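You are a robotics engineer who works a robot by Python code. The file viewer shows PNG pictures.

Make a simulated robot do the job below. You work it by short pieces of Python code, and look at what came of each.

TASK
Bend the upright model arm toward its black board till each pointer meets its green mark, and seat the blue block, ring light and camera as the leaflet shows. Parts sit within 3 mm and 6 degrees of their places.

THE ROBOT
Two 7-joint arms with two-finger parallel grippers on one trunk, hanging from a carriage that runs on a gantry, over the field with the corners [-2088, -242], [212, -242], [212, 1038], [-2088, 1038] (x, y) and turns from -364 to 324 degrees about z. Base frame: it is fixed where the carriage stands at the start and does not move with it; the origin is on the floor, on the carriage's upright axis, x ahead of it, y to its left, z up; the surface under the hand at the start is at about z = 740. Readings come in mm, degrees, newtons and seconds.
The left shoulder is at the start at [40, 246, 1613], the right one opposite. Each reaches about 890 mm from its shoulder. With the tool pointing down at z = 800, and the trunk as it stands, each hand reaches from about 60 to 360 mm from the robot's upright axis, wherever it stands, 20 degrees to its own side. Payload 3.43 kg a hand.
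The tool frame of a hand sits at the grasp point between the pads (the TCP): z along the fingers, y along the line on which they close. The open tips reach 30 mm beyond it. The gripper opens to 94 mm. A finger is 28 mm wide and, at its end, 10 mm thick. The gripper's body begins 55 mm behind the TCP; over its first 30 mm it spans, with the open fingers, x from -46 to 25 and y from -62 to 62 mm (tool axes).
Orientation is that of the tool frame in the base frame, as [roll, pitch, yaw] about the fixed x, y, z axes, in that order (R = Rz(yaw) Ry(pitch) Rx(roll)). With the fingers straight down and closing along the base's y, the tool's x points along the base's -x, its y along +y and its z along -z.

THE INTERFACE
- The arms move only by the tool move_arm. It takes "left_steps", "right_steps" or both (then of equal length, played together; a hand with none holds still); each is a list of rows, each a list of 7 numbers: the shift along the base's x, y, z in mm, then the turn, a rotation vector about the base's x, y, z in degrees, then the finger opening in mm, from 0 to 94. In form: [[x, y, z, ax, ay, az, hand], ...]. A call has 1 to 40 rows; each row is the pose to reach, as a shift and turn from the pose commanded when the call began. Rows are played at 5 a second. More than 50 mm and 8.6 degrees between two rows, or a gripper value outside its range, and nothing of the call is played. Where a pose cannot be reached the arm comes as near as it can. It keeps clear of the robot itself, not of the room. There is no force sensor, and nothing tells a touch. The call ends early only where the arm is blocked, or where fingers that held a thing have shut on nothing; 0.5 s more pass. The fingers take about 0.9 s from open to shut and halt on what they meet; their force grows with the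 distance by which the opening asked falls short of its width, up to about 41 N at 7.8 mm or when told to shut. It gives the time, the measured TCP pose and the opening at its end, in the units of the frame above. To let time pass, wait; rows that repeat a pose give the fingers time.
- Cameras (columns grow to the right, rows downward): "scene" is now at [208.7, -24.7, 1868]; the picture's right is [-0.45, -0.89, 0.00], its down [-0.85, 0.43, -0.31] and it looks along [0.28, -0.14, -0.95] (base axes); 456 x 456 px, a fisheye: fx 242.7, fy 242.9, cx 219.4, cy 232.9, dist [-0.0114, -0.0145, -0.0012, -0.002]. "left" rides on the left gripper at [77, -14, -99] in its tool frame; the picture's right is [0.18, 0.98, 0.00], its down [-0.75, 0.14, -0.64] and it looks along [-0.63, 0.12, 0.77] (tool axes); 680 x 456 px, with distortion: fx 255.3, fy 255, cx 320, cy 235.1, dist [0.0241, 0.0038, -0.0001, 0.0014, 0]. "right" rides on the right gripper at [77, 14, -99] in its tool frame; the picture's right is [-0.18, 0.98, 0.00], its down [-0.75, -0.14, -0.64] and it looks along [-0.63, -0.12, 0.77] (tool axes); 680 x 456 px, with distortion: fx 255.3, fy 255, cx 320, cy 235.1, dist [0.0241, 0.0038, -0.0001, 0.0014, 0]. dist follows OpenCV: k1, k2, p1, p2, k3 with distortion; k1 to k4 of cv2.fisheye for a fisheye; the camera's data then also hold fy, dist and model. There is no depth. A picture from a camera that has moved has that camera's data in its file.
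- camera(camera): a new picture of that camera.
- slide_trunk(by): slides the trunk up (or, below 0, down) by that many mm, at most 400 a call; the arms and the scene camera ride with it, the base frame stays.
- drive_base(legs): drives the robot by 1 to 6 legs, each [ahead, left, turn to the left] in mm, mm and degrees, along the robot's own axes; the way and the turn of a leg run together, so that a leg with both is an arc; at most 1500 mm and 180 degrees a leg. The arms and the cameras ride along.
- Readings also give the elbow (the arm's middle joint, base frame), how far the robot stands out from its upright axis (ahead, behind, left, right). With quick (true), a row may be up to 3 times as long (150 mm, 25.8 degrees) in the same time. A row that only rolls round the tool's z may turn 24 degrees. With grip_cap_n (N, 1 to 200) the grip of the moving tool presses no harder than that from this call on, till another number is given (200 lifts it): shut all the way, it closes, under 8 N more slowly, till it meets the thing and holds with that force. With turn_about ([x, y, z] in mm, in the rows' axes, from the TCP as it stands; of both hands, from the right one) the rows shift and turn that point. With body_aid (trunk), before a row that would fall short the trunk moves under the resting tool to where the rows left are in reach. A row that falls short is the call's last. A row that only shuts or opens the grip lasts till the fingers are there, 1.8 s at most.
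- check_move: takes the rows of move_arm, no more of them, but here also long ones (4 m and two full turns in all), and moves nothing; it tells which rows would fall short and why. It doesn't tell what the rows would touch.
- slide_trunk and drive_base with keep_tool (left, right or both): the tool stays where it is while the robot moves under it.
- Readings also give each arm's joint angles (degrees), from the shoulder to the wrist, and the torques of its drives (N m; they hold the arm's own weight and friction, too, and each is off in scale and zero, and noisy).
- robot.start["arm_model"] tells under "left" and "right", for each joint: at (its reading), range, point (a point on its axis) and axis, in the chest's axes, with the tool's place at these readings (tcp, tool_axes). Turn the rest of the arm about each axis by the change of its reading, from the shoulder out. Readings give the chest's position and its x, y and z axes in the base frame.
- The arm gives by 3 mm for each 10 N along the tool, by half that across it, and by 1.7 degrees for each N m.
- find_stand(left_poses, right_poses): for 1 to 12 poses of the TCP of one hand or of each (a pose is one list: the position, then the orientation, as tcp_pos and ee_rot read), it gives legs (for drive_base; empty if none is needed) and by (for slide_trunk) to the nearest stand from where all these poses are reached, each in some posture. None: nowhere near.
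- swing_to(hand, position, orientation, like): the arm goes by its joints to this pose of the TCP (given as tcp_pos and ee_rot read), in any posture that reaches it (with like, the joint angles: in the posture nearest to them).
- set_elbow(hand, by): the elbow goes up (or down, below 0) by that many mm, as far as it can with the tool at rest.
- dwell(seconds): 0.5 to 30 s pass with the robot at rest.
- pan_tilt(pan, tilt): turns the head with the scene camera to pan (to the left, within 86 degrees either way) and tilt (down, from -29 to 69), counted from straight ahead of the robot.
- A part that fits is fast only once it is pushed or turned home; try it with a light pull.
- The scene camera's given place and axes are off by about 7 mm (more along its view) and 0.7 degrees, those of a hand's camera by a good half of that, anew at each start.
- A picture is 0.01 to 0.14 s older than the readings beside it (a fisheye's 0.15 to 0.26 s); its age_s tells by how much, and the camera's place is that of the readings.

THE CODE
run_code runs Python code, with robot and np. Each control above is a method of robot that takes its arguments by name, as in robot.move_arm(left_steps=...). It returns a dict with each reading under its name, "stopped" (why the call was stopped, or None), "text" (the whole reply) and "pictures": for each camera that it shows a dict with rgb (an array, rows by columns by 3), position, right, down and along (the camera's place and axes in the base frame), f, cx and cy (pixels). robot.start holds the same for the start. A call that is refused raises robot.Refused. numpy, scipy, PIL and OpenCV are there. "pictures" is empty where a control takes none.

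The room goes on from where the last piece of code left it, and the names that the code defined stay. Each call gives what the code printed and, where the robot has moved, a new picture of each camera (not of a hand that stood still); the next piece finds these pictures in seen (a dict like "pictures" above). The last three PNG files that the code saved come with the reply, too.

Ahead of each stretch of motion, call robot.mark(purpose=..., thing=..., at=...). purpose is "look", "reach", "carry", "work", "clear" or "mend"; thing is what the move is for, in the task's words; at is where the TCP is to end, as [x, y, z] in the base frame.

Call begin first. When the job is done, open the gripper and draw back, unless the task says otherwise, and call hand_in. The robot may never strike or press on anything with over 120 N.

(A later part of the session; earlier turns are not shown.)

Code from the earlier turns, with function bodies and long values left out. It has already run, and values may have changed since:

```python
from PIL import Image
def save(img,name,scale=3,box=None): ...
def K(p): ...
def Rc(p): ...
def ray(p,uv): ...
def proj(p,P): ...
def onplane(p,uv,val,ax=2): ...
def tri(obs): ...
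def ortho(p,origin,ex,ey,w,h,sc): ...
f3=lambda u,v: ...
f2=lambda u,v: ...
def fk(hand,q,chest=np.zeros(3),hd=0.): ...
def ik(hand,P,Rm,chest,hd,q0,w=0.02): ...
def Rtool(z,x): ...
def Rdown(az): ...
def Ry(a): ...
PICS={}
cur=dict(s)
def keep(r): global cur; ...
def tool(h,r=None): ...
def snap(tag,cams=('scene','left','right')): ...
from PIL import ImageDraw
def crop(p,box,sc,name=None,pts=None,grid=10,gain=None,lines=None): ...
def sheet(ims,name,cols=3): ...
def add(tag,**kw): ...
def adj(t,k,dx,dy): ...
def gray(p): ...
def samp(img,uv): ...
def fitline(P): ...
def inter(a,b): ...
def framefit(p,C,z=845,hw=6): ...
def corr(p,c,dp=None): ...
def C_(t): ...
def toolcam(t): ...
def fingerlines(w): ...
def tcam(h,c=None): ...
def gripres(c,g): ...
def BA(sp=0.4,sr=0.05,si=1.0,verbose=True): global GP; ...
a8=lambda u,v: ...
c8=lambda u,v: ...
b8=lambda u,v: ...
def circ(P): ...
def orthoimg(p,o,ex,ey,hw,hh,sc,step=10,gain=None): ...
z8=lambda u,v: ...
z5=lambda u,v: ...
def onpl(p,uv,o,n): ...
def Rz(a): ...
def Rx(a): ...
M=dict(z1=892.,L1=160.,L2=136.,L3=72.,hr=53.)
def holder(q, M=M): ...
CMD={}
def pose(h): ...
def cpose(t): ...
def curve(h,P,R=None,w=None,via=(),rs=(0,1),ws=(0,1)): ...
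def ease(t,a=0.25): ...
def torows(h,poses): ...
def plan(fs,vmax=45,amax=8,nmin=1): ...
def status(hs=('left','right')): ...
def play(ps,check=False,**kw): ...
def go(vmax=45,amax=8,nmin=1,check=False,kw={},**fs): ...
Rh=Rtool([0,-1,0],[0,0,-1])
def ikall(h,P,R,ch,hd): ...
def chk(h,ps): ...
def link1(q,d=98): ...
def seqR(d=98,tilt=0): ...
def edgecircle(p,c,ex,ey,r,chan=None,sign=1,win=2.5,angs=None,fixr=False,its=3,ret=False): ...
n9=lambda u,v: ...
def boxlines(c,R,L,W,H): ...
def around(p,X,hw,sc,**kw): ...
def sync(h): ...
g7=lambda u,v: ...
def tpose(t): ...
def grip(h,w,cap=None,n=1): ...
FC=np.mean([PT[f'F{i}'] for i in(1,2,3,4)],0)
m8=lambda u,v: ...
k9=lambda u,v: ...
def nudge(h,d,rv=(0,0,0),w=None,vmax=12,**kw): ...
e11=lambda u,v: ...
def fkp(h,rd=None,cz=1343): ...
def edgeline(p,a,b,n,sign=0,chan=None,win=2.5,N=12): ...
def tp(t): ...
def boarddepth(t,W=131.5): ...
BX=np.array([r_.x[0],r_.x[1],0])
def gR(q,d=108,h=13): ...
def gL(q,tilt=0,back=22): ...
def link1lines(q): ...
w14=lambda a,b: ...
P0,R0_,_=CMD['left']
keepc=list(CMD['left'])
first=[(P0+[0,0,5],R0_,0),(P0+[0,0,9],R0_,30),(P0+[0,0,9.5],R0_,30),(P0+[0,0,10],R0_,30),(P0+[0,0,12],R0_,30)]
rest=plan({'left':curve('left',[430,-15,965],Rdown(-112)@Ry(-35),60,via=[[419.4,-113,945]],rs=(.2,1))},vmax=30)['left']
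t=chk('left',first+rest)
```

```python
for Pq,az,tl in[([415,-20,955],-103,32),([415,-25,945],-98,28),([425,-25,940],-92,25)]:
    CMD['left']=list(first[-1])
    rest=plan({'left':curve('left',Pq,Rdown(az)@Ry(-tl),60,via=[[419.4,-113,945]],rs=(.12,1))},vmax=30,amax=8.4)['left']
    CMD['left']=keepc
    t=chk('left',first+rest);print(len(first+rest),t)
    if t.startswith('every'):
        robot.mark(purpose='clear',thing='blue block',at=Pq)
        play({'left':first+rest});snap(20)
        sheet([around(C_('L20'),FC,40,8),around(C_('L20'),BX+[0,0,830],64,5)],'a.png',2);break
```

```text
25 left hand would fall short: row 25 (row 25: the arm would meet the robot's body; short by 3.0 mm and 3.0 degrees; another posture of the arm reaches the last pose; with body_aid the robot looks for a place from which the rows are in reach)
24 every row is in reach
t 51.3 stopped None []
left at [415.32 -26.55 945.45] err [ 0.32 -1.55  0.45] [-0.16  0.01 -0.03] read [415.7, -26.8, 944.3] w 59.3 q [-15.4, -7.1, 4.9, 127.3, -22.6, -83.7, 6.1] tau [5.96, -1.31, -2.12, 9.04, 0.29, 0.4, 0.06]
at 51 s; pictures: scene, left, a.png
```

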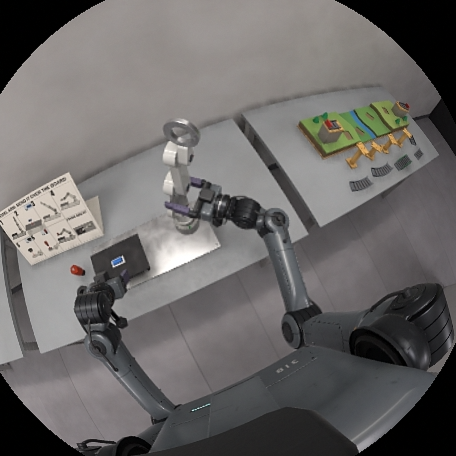

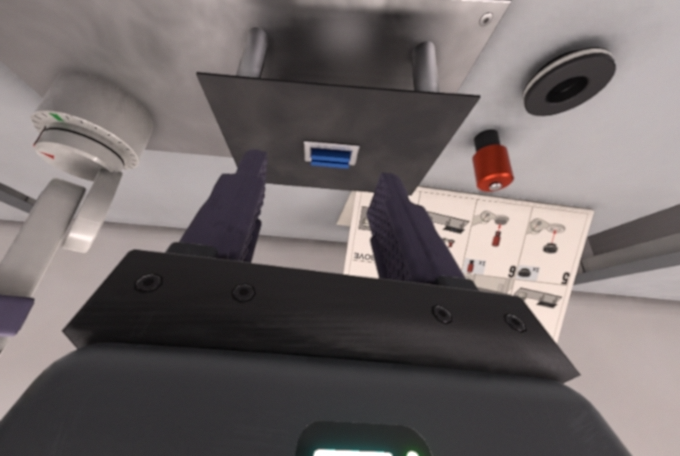

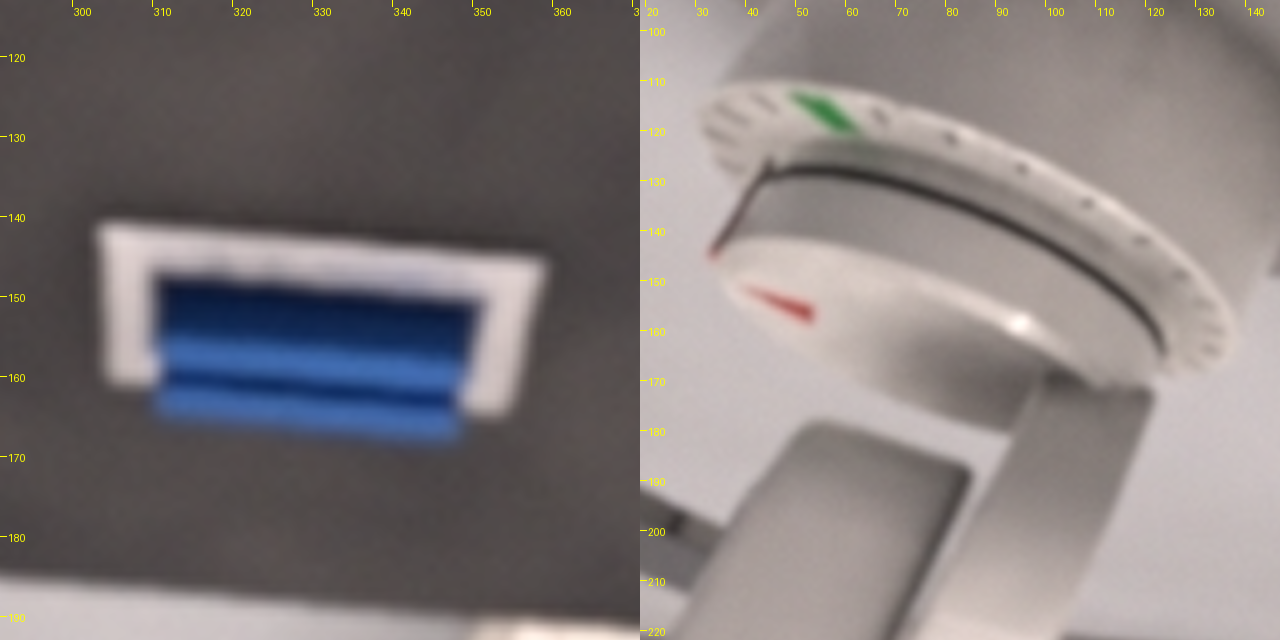

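```python
for t in('R15','R20'):
    q=tp(t);a=edgeline(q,[60,-25,2.5],[0,-23,2.5],[0,1,0],-1,win=4);b=edgeline(q,[60,25,2.5],[0,23,2.5],[0,1,0],1,win=4);print(t,((a+b)/2)[:,1],(b-a)[[0,-1],1])
status(['right'])
robot.mark(purpose='work',thing='model arm',at=[float(v) for v in gR((0,30))[0]])
grip('right',0,200)
if 38<cur['right_grip_width']<50:
    play({'right':[(*gR((a,0)),0) for a in(44,41,37,33,30)]})
    snap(21)
    sheet([around(C_(t),BX+[0,0,830],64,5) for t in('L20','L21')],'a.png',2)
```

```text
R15 [0.26 0.25 0.33 0.25 0.34 0.33 0.37 0.46 0.45 0.48 0.34 0.44] [50.59 44.37]
R20 [0.32 0.34 0.35 0.4  0.42 0.37 0.54 0.53 0.6  0.56 0.56 0.48] [50.67 44.3 ]
right at [ 133.27 -158.61  996.38] err [-0.12 -0.81 -0.12] [ 0.24 -0.22  0.1 ] read [133.2, -159.2, 996.4] w 79.0 q [0.2, -11.0, 14.7, 93.7, -58.9, -9.8, -4.2] tau [9.88, -2.62, -2.75, 8.28, -0.18, 1.02, -0.01]
t 52.6 stopped None []
right at [ 133.6  -158.21  996.39] err [ 0.21 -0.41 -0.11] [ 0.23 -0.2   0.18] read [133.4, -158.7, 996.4] w 51.0 q [0.2, -10.9, 14.6, 93.7, -59.0, -9.8, -4.2] tau [10.19, -2.05, -1.8, 8.15, 0.48, 0.94, 0.0]
at 53 s; pictures: scene, right
```

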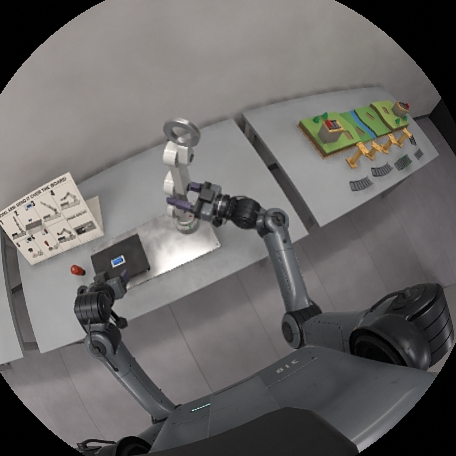

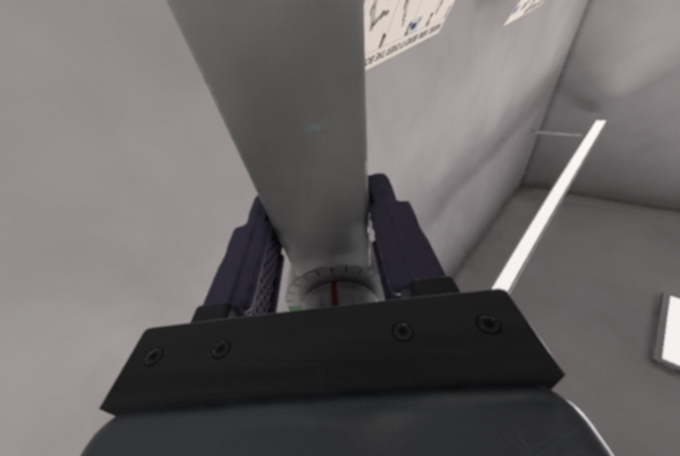

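```python
play({'right':[(*gR((a,0)),0) for a in(44,41,37,33,30)]})
snap(21)
sheet([around(C_(t),BX+[0,0,830],64,5) for t in('L20','L21')],'a.png',2)
```

```text
t 54.6 stopped None []
right at [ 135.59 -154.88  996.01] err [-0.5   0.85 -0.49] [ 0.13 -0.33  0.81] read [136.9, -157.4, 996.2] w 51.0 q [-8.7, -4.5, -3.5, 101.7, -27.1, -5.3, -2.7] tau [7.72, -2.77, -0.56, 9.39, 0.66, 1.17, 0.0]
at 55 s; pictures: scene, right, a.png
```

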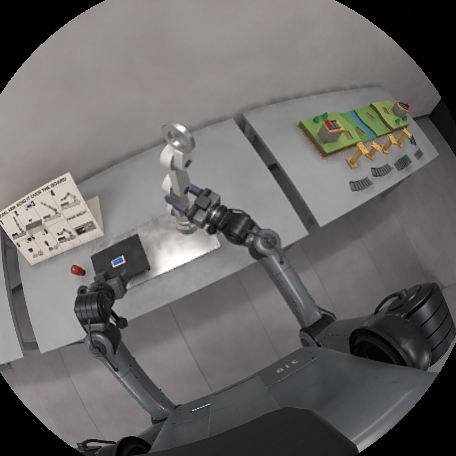

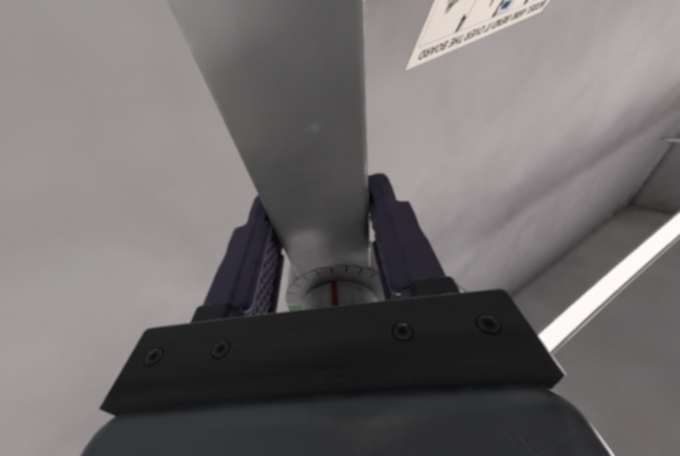

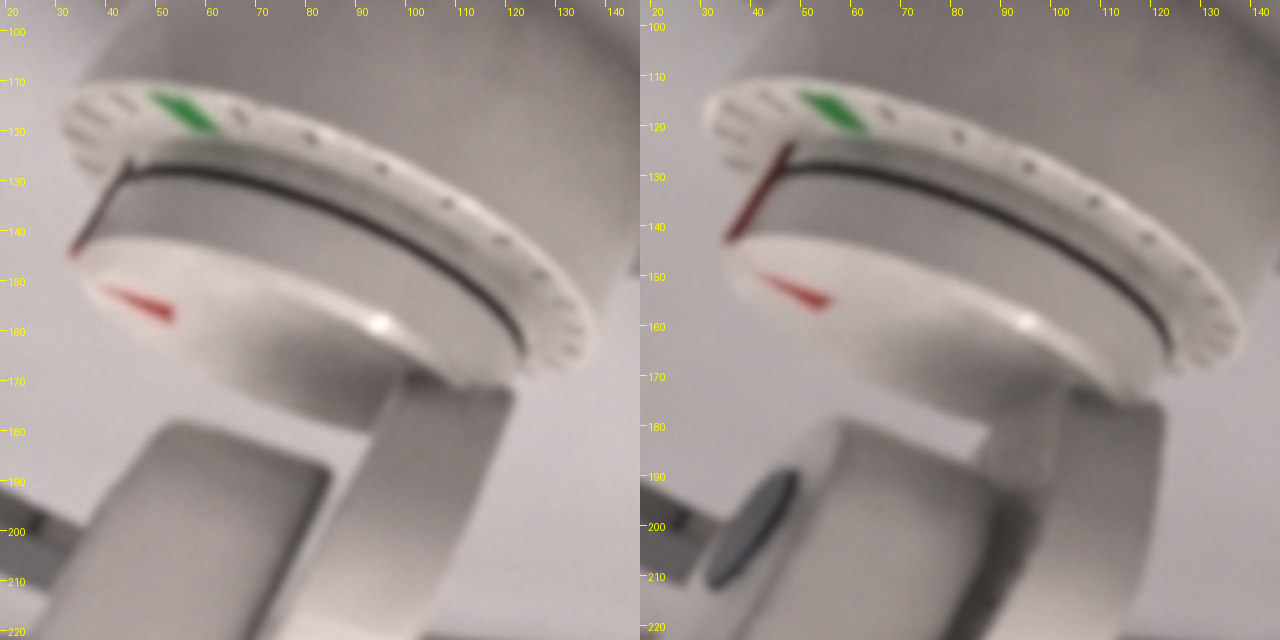

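```python
seq=[(*gR((30-31*ease(i/8),0)),0) for i in range(1,9)]+[(*gR((-1+0.7*min(1,i/3),30*ease(i/10))),0) for i in range(1,11)]
t=chk('right',seq);print(t)
if t.startswith('every'):
    play({'right':seq});snap(22)
    sheet([around(C_('L22'),BX+[0,0,830],64,5),orthoimg(C_('L22'),BX+[0,0,810],[-1,0,0],[0,1,0],53,53,6)],'a.png',2)
```

```text
every row is in reach
t 59.2 stopped None []
right at [ 190.37 -154.23  983.51] err [-6.28  0.05  1.48] [-0.19 -1.05 -0.56] read [190.2, -154.5, 984.5] w 51.0 q [-3.5, -7.7, -37.7, 90.2, 39.0, 3.6, -36.7] tau [4.88, -8.31, -6.0, 4.26, -2.19, -0.89, -0.6]
at 59 s; pictures: scene, right, a.png
```

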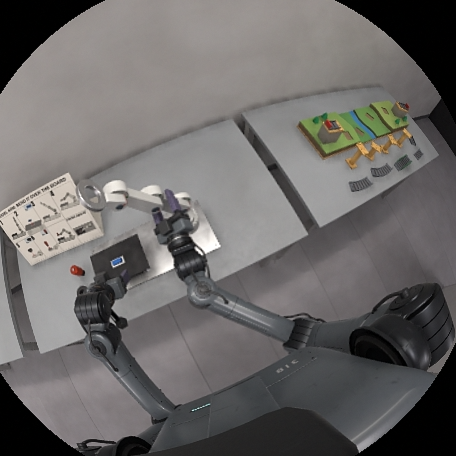

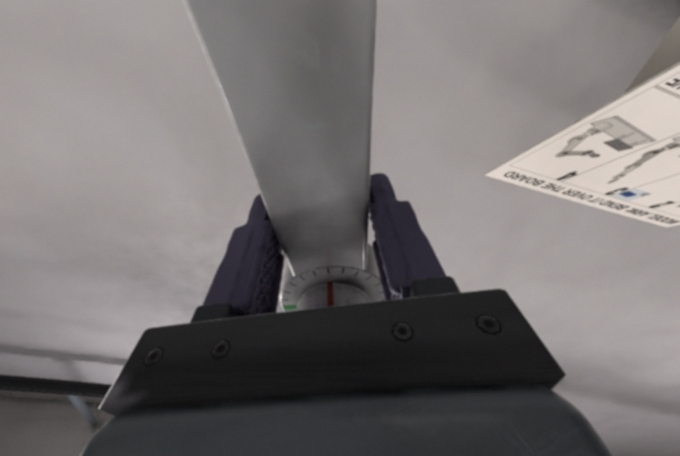

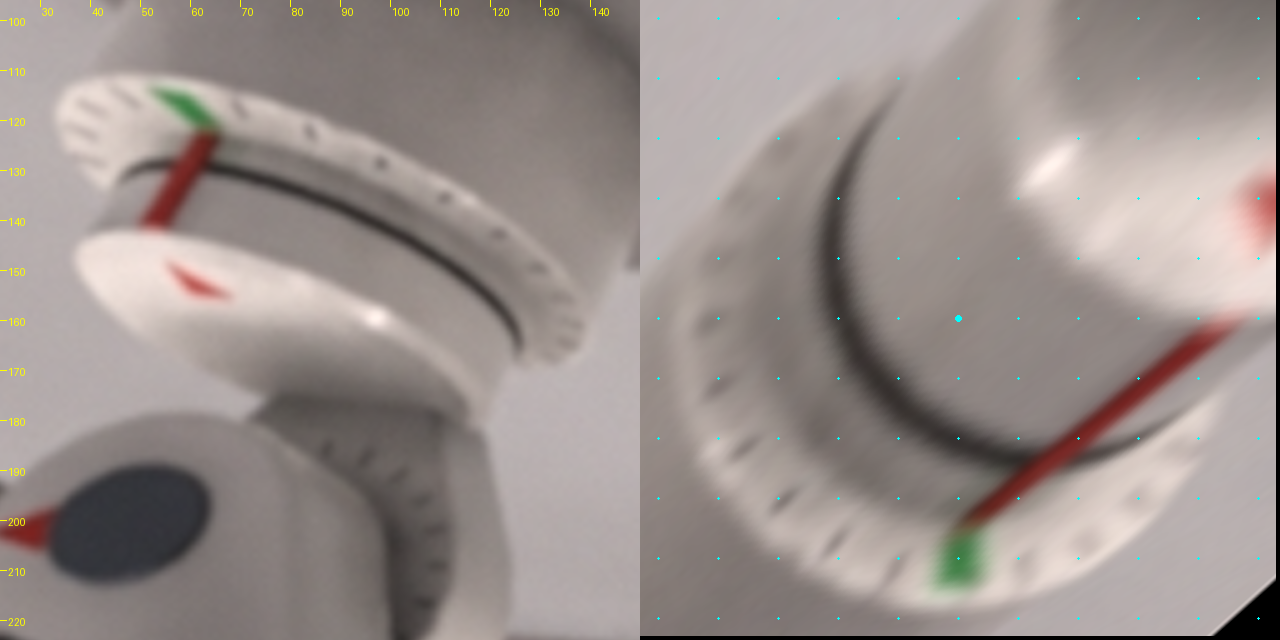

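```python
def shoulder_from_grip(t):
    q=tp(t);a=edgeline(q,[60,-24,2.5],[10,-23,2.5],[0,1,0],0,win=6);b=edgeline(q,[60,27,2.5],[10,23,2.5],[0,1,0],0,win=6)
    P,R=tpose(t);m=((a+b)/2)@R.T+P;d=m[-1]-m[0]
    return np.degrees(np.arctan2(m[:,0]-BX[0],m[:,2]-M['z1'])),np.degrees(np.arctan2(d[0],d[2])),(b-a)[:,1]
print(shoulder_from_grip('R22'))
X=onplane(C_('R22'),(330.3,283),BX[1]+15,1);print(X,np.degrees(np.arctan2(X[0]-BX[0],X[2]-M['z1'])))
def circle(c,ex,ey,r,n=48):
    a=np.linspace(0,2*np.pi,n+1)[:,None];return np.array(c)+r*(np.cos(a)*np.array(ex)+np.sin(a)*np.array(ey))
def ringlines(q):
    P,R=holder(np.array(q,float));return [circle(P+R[:,0]*s_,R[:,1],R[:,2],37) for s_ in(-4,4)]
sheet([around(C_('S22'),holder(np.array([0,26,0,0.]))[0],35,9,lines=ringlines((0,26,0,0))),around(C_('S20'),holder(np.array([45,0,0,0.]))[0],35,9,lines=ringlines((45,0,0,0)))],'a.png',2)
```

```text
(array([27.4 , 27.21, 27.05, 26.96, 26.89, 26.81, 26.75, 27.21, 25.53, 26.44, 26.43, 26.16]), np.float64(25.01885016314781), array([48.86, 48.74, 48.23, 47.91, 47.58, 47.22, 46.91, 49.37, 50.38, 46.89, 46.57, 44.63]))
[ 204.07 -151.99 1011.95] 26.475735083072014
at 59 s; pictures: a.png
```

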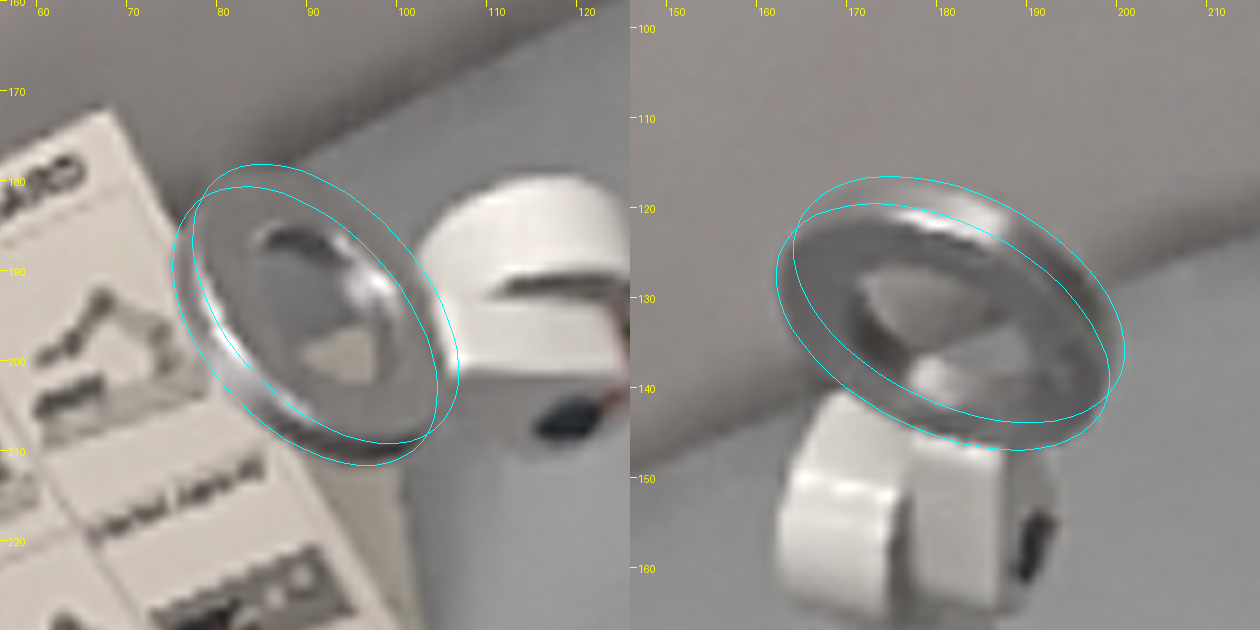

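```python
seq=[(*gR((0,a)),0) for a in(31,32.5,34)]
t=chk('right',seq);print(t)
if t.startswith('every'):
    play({'right':seq});snap(23)
    print(shoulder_from_grip('R23'))
    sheet([around(C_('S23'),holder(np.array([0,30,0,0.]))[0],35,9,lines=ringlines((0,30,0,0))),orthoimg(C_('L23'),BX+[0,0,810],[-1,0,0],[0,1,0],53,53,6)],'a.png',2)
```

```text
every row is in reach
t 60.1 stopped None []
right at [ 196.86 -154.02  980.55] err [-6.12 -0.03  2.51] [-0.38 -0.89 -0.78] read [196.8, -154.1, 981.1] w 51.0 q [-2.7, -8.0, -38.8, 88.5, 40.2, 4.2, -40.1] tau [5.51, -9.4, -5.62, 4.12, -2.36, -0.76, -0.48]
(array([30.69, 30.59, 30.52, 30.52, 30.5 , 30.5 , 30.45, 30.93, 29.29, 30.16, 30.17, 29.87]), np.float64(29.102852388357686), array([49.13, 48.96, 48.3 , 48.04, 47.53, 47.11, 46.89, 49.14, 50.19, 46.83, 46.42, 44.4 ]))
at 60 s; pictures: scene, right, a.png
```

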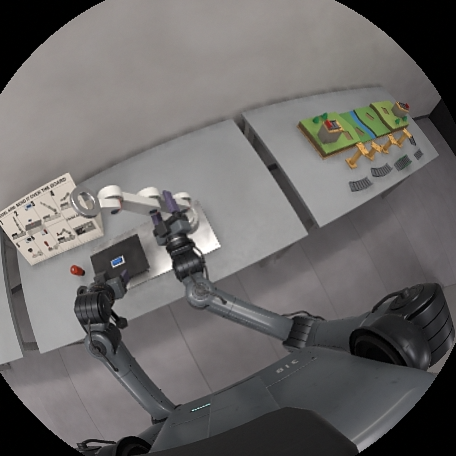

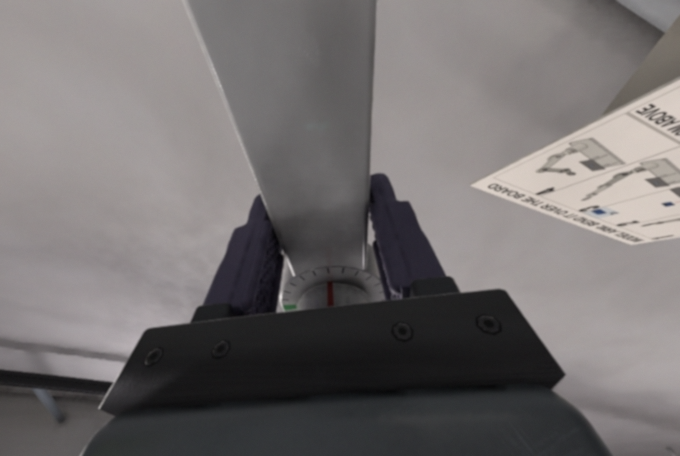

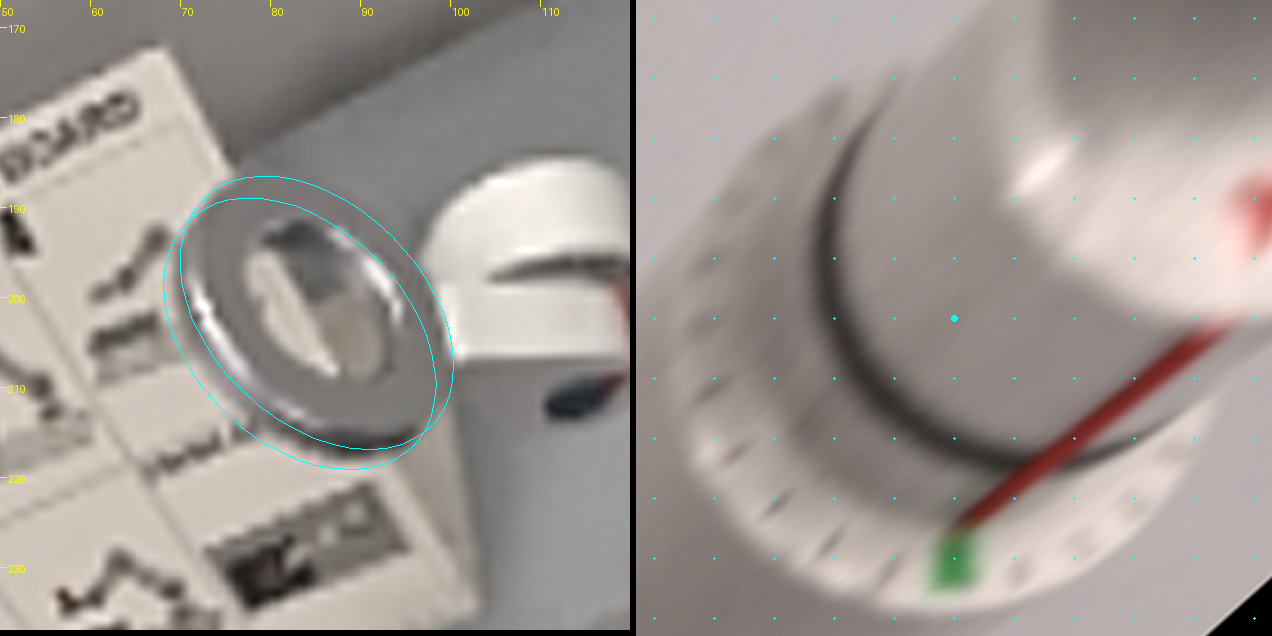

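```python
from scipy.ndimage import distance_transform_edt
mk=Image.new('L',(680,456),1);D=ImageDraw.Draw(mk)
D.polygon([(100,412),(125,345),(150,305),(190,234),(222,198),(236,197),(253,235),(232,318),(440,292),(407,212),(409,166),(428,165),(465,192),(525,268),(555,300),(585,348),(560,388),(612,456),(80,456)],fill=0)
D.rectangle([0,0,679,455],outline=0);DT=distance_transform_edt(np.array(mk))
def dials(q):
    Rb=Rz(q[0]);o=BX+[0,0,M['z1']];a=np.cumsum(q[1:]);out=[]
    c1=o;c2=c1+Rb@Ry(a[0])@[0,0,M['L1']];c3=c2+Rb@Ry(a[1])@[0,0,M['L2']]
    # centre on axis, parent's frame, dial face h, cap h, green angle
    return [(c1,Rb,-15.,11.,15.),(c2,Rb@Ry(a[0]),12.5,39.,0.),(c3,Rb@Ry(a[1]),39.5,63.,-60.)]
QF=np.array([0,30,90,-30.])
pts=[BX+[0,38,812]]+[c+R@np.array([-27*np.cos(np.radians(g)),hd,27*np.sin(np.radians(g))]) for c,R,hd,hc,g in dials(QF)]+[c+R[:,1]*hc for c,R,hd,hc,g in dials(QF)]+[holder(QF)[0],holder(QF)[0]+[0,0,50]]
pts=np.array(pts);qc=tcam('right');best=[]
for x in(90,110,130,150):
 for y in(-40,-20,0):
  for z in(990,1020,1050,1080):
   for az in(10,20,30):
    for pt in(10,20,30,40):
     for ro in(0,15,30,45):
        R=Rz(az)@Rx(pt)@Ry(ro)@Rh;P=np.array([x,y,z]);uv=proj(qc,(pts-P)@R)
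        if uv.min()<0 or uv[:,0].max()>679 or uv[:,1].max()>455: continue
        best.append((round(DT[uv[:,1].astype(int),uv[:,0].astype(int)].min()),x,y,z,az,pt,ro,np.round(P+R@qc['position']).tolist()))
best.sort(reverse=True)
for b in best[:25]: print(b)
```

```text
(27, 150, 0, 1020, 10, 40, 0, [142.0, 124.0, 1020.0])
(22, 90, -20, 1020, 30, 40, 45, [-8.0, 56.0, 1030.0])
(21, 150, -20, 990, 10, 40, 0, [142.0, 104.0, 990.0])
(18, 130, -40, 990, 20, 40, 0, [100.0, 81.0, 990.0])
(16, 150, -40, 990, 10, 40, 0, [142.0, 84.0, 990.0])
(16, 110, 0, 1020, 20, 40, 0, [80.0, 121.0, 1020.0])
(16, 90, 0, 1020, 30, 40, 45, [-8.0, 76.0, 1030.0])
(16, 90, 0, 990, 30, 30, 45, [-8.0, 76.0, 980.0])
(15, 130, 0, 990, 10, 40, 0, [122.0, 124.0, 990.0])
(14, 110, -20, 990, 20, 40, 0, [80.0, 101.0, 990.0])
(13, 150, 0, 990, 10, 40, 0, [142.0, 124.0, 990.0])
(13, 90, -20, 990, 30, 30, 45, [-8.0, 56.0, 980.0])
(13, 90, -40, 1020, 30, 40, 45, [-8.0, 36.0, 1030.0])
(12, 110, 0, 990, 20, 30, 0, [81.0, 119.0, 968.0])
(11, 150, 0, 990, 10, 30, 0, [142.0, 122.0, 968.0])
(11, 150, -20, 1020, 10, 40, 0, [142.0, 104.0, 1020.0])
(11, 130, -20, 1020, 20, 40, 0, [100.0, 101.0, 1020.0])
(11, 90, 0, 990, 30, 40, 45, [-8.0, 76.0, 1000.0])
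(10, 130, 0, 1020, 20, 40, 45, [47.0, 92.0, 1030.0])
(10, 110, -40, 990, 10, 40, 15, [81.0, 81.0, 989.0])
(10, 90, 0, 990, 10, 30, 15, [61.0, 119.0, 967.0])
(9, 130, 0, 990, 30, 40, 30, [45.0, 91.0, 993.0])
(9, 130, 0, 990, 20, 30, 0, [101.0, 119.0, 968.0])
(9, 110, -20, 1020, 10, 40, 15, [81.0, 101.0, 1019.0])
(9, 110, -20, 990, 30, 40, 45, [12.0, 56.0, 1000.0])
at 60 s; pictures: none, as the robot has not moved
```

```python
best=[]
for x in(90,100,110,120):
 for y in(-30,-20,-10):
  for z in(1000,1010,1020):
   for az in(18,22,26):
    for pt in(36,40,44):
     for ro in(30,38):
        R=Rz(az)@Rx(pt)@Ry(ro)@Rh;P=np.array([x,y,z]);uv=proj(qc,(pts-P)@R)
        if uv.min()<0 or uv[:,0].max()>679 or uv[:,1].max()>455: continue
        best.append((round(DT[uv[:,1].astype(int),uv[:,0].astype(int)].min()),x,y,z,az,pt,ro,np.round(P+R@qc['position']).tolist()))
best.sort(reverse=True);print(best[:5])
_,x,y,z,az,pt,ro,_=best[0]
def chain(h,first,*a,vmax=35,amax=8,**k):
    kc=list(CMD[h]);CMD[h]=list(first[-1]);rest=plan({h:curve(h,*a,**k)},vmax=vmax,amax=amax)[h];CMD[h]=kc;return first+rest
first=[(*gR((0,32)),94),(*gR((0,30.3)),94),(*gR((0,30),h=14),94),(*gR((0,30),h=16),94)]
seq=chain('right',first,[x,y,z],Rz(az)@Rx(pt)@Ry(ro)@Rh,94,via=[gR((0,30),h=120)[0]],rs=(.25,1))
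t=chk('right',seq);print(len(seq),t)
if t.startswith('every'):
    robot.mark(purpose='clear',thing='model arm',at=[x,y,z])
    play({'right':seq})
    robot.mark(purpose='reach',thing='model arm',at=[float(v) for v in gL((0,30,0,0),-8,100)[0]])
    r=keep(robot.slide_trunk(by=105,keep_tool='right'));print(r['stopped'],r['chest position'])
    CMD['left'][0]=CMD['left'][0]+[0,0,105];status();snap(24)
    save(PICS['R24']['rgb'][::-1,::-1],'a.png',2)
```

```text
[(12, 120, -10, 1010, 26, 44, 38, [34.0, 79.0, 1024.0]), (10, 110, -10, 1010, 26, 44, 38, [24.0, 79.0, 1024.0]), (9, 100, -10, 1010, 26, 44, 38, [14.0, 79.0, 1024.0]), (8, 120, -10, 1020, 26, 44, 38, [34.0, 79.0, 1034.0]), (8, 120, -10, 1000, 26, 40, 38, [34.0, 79.0, 1006.0])]
16 every row is in reach
t 63.8 stopped None []
right at [ 118.66   -9.68 1010.4 ] err [-1.34  0.32  0.4 ] [-0.07 -0.21  0.17] read [117.6, -10.1, 1010.0] w 93.9 q [-20.3, 5.4, -21.2, 136.1, -2.5, -69.2, -39.7] tau [2.8, -2.16, -0.8, 8.44, -0.12, 0.81, -0.04]
None [196.7, 381.7, 1447.8]
left at [ 414.69  -25.3  1048.64] err [-0.31 -0.3  -1.36] [-0.11 -0.09 -0.04] read [414.7, -25.3, 1048.4] w 59.3 q [-15.3, -7.0, 5.2, 127.2, -24.6, -83.7, 8.0] tau [5.85, -2.65, -2.07, 9.54, 0.29, 0.43, 0.03]
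right at [ 118.93  -10.35 1008.54] err [-1.07 -0.35 -1.46] [-0.17 -0.27  0.07] read [119.2, -11.0, 1008.6] w 93.9 q [-23.5, 7.7, -20.7, 121.7, -2.2, -51.0, -39.5] tau [2.58, -1.01, -0.96, 9.43, -0.07, 0.63, -0.01]
at 66 s; pictures: scene, right, left, a.png
```

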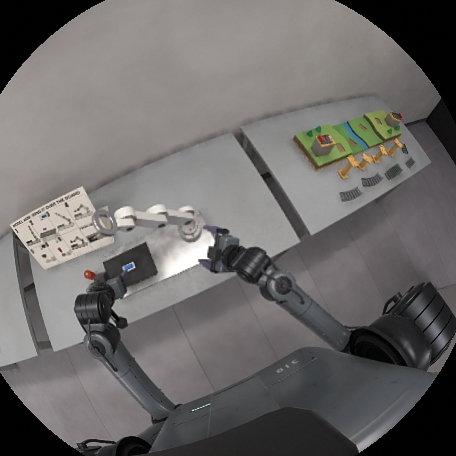

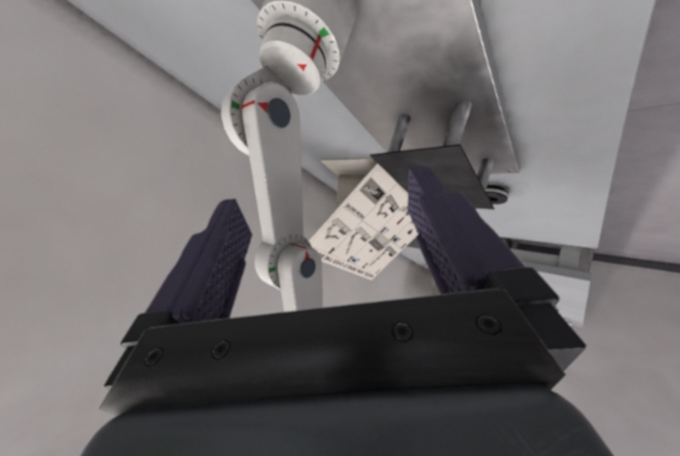

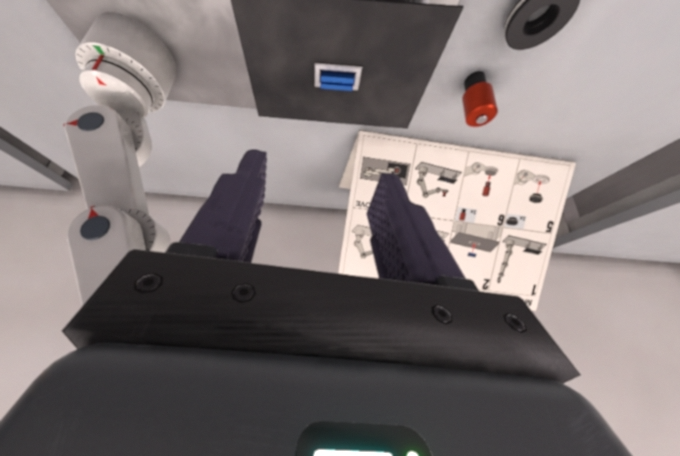

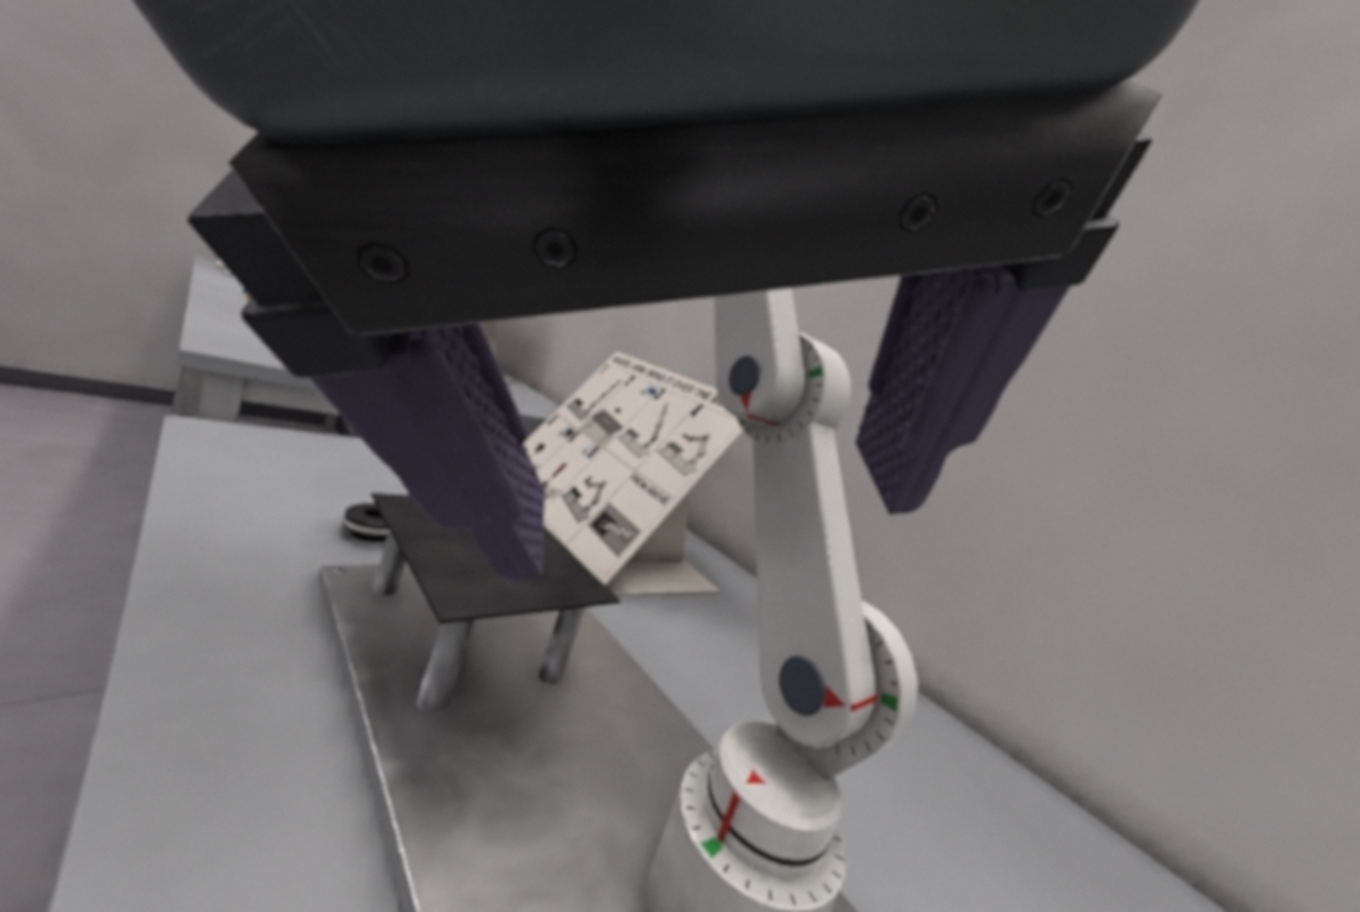

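```python
def dialsheet(t,q,name,n=3,sc=7):
    ims=[orthoimg(C_(t),BX+[0,0,810],[-1,0,0],[0,1,0],48,48,sc*44/48,step=100)]
    for c,R,hd,hc,g in dials(np.array(q,float))[:n]:
        Rg=R@Ry(g);ims.append(orthoimg(C_(t),c+R[:,1]*hd,-Rg[:,0],-Rg[:,2],44,44,sc,step=100))
    sheet(ims,name,2)
dialsheet('R24',(0,30,0,0),'a.png',2)
def cap(t,q,j):
    c,R,hd,hc,g=dials(np.array(q,float))[j];p=C_(t)
    return edgecircle(p,c+R[:,1]*hc,R[:,0],R[:,2],[13.6,11.3,8.8][j],chan=(1,0,0),win=4,its=4)
for t in('R24','L24'):
    a,b=cap(t,(0,30,0,0),0),cap(t,(0,30,0,0),1);d=b[0]-a[0];print(t,a,b,np.degrees(np.arctan2(d[0],d[2])),np.hypot(d[0],d[2]))
for tilt in(0,-8,-15):
    pre=gL((0,30,0,0),tilt,85)
    ps=plan({'left':curve('left',*pre,50)})['left']
    print(tilt,len(ps),pre[0],chk('left',ps+[(*gL((0,30,90*a,-30*a),tilt),0) for a in np.linspace(0,1,14)]))
```

```text
R24 (array([ 143.58, -155.99,  889.3 ]), np.float64(13.62570405654244), np.float64(0.10415021550510772)) (array([ 225.62, -127.99, 1027.66]), np.float64(11.018702510519406), np.float64(0.15596443677910266)) 30.66446740246864 160.85627589841752
L24 (array([ 139.87, -155.99,  887.55]), np.float64(13.97503948277697), np.float64(0.22816859860501904)) (array([ 221.83, -127.99, 1026.45]), np.float64(11.411048600868448), np.float64(0.19404187871712697)) 30.546449699708667 161.2768873374165
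0 12 [ 330.09  -28.99 1213.26] every row is in reach
-8 13 [ 324.17  -29.82 1203.01] every row is in reach
-15 15 [ 319.09  -31.89 1194.21] every row is in reach
at 66 s; pictures: scene, a.png
```

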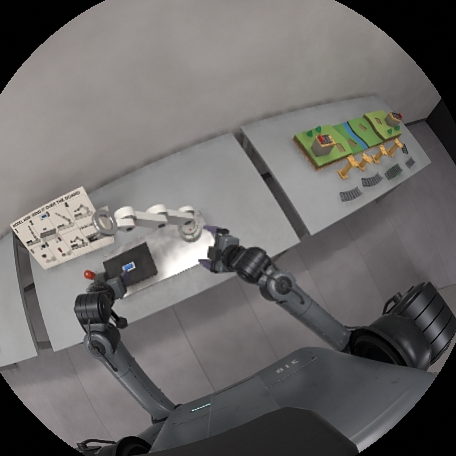

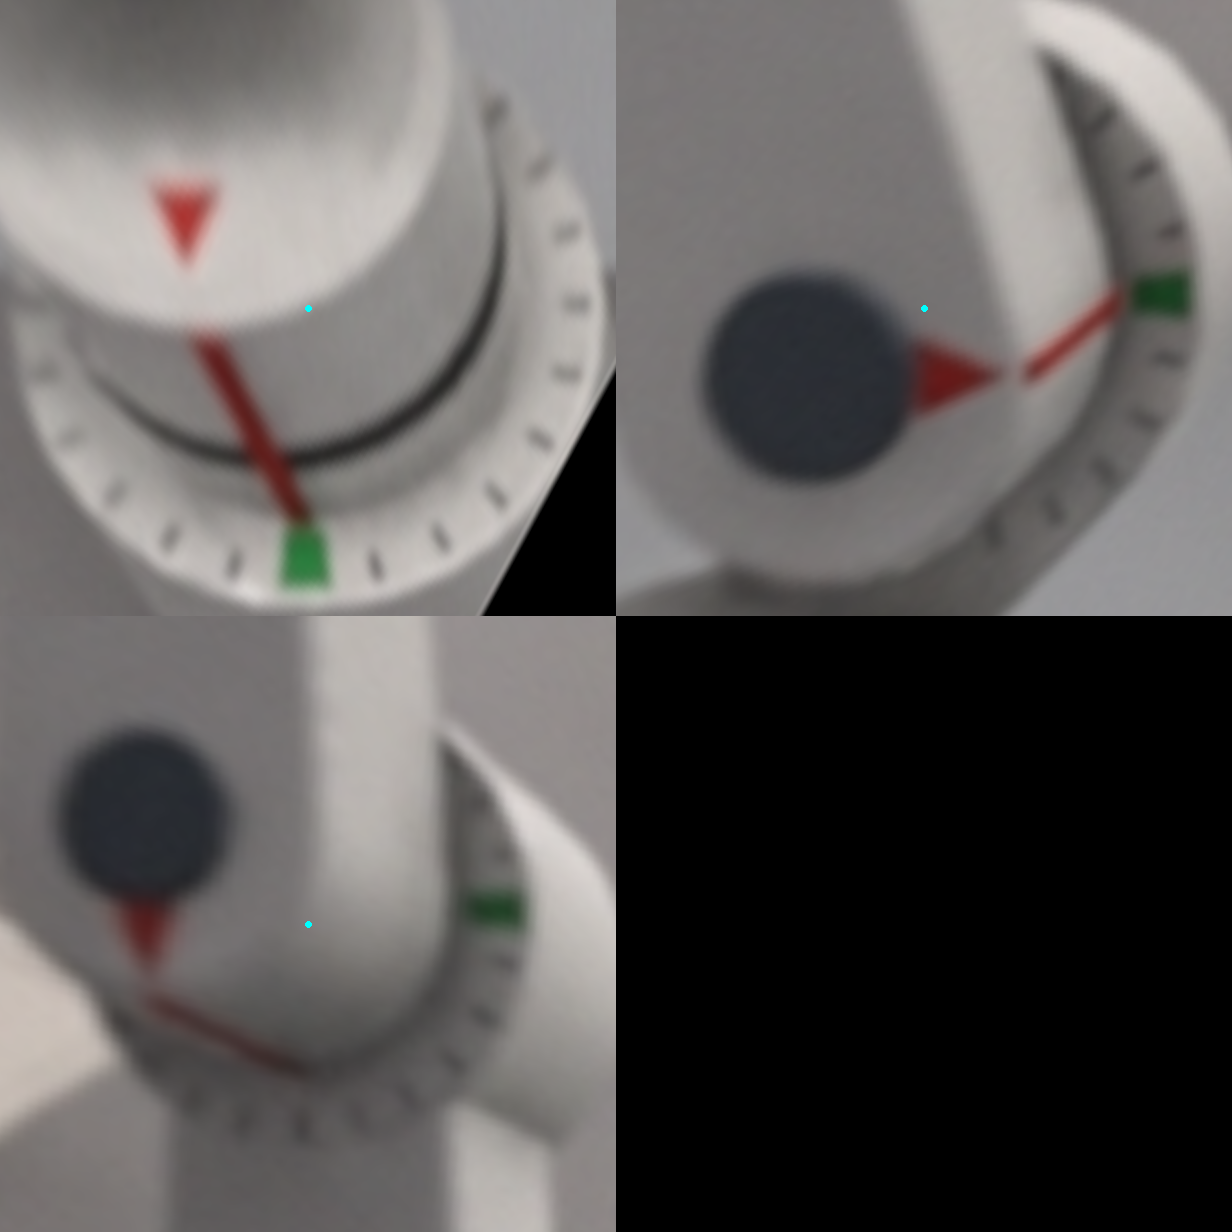

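```python
sync('left')
go(left=curve('left',*gL((0,30,0,0),0,85),45),vmax=30)
snap(25,['left'])
crop(C_('L25'),(230,0,430,220),5.5,'a.png',lines=ringlines((0,30,0,0)))
```

```text
t 68.7 stopped None []
left at [ 330.9   -27.97 1214.05] err [0.82 1.02 0.79] [ 0.15  0.14 -0.24] read [331.6, -30.9, 1212.7] w 46.1 q [-34.9, -7.3, -23.4, 136.3, 14.3, -10.6, 8.0] tau [-0.19, -3.74, -3.34, 9.36, -0.73, 1.02, 0.08]
at 69 s; pictures: scene, left, a.png
```

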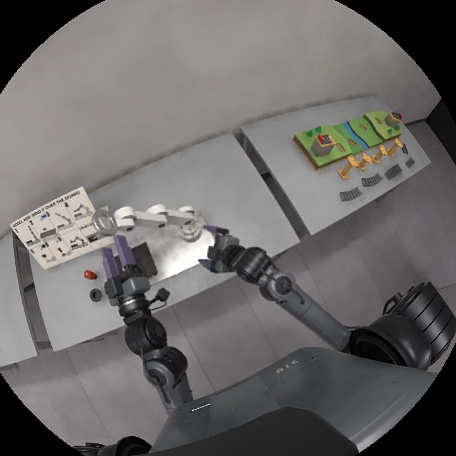

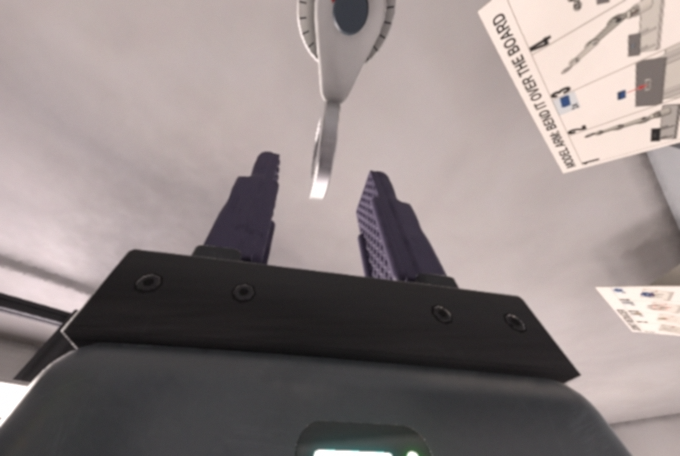

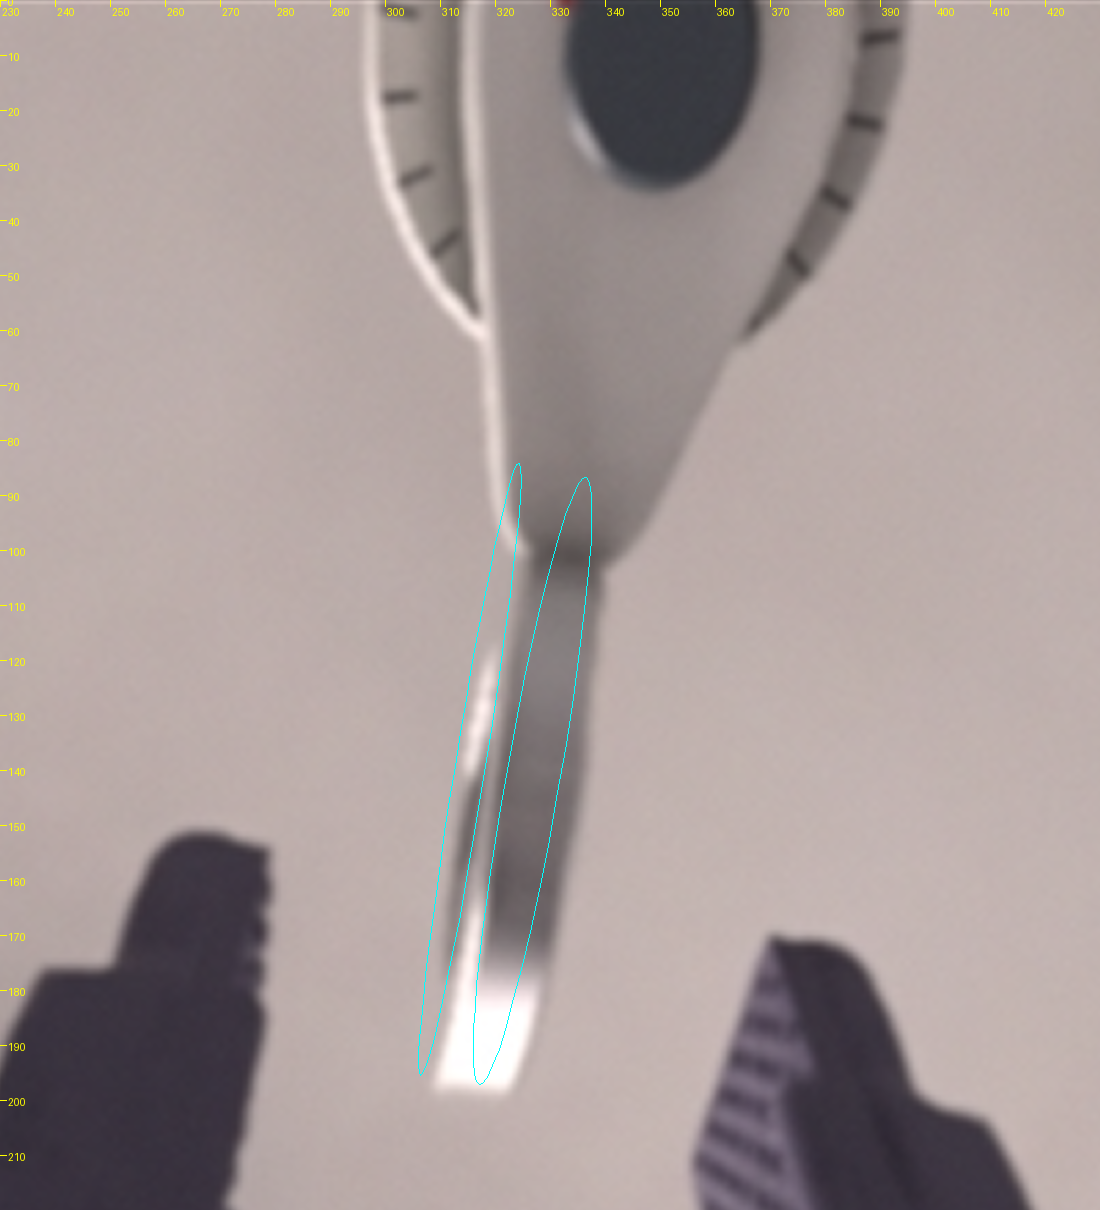

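```python
sync('left');BK=34
ps=plan({'left':curve('left',*gL((0,30.35,0,0),0,BK),32)},vmax=20)['left']
t=chk('left',ps+[(*gL((0,30.3,a,0),0,BK),0) for a in np.linspace(0,94,13)]+[(*gL((0,30.3,90,a),0,BK),0) for a in np.linspace(0,-36,6)]);print(t)
if t.startswith('every'):
    robot.mark(purpose='reach',thing='model arm',at=[float(v) for v in ps[-1][0]])
    play({'left':ps});grip('left',0,200);snap(26,['left','right'])
    crop(C_('L26'),(230,60,430,280),5,'a.png',lines=ringlines((0,30.35,0,0)))
```

```text
every row is in reach
t 70.2 stopped None []
left at [ 331.84  -79.81 1212.35] err [-0.23  0.18  0.24] [-0.06 -0.14  0.14] read [332.0, -82.1, 1212.8] w 31.4 q [-24.5, -8.1, -21.1, 130.0, 15.6, -14.4, 10.0] tau [2.71, -4.8, -3.3, 9.73, -0.63, 1.04, 0.08]
t 70.8 stopped None []
left at [ 332.66  -81.05 1212.56] err [ 0.59 -1.06  0.45] [ 0.04 -0.12  0.32] read [333.3, -81.7, 1211.5] w 14.2 q [-24.5, -8.1, -21.1, 129.9, 15.7, -14.4, 10.0] tau [3.94, -5.25, -5.04, 10.0, -1.21, 1.09, -0.05]
at 71 s; pictures: scene, left, a.png
```

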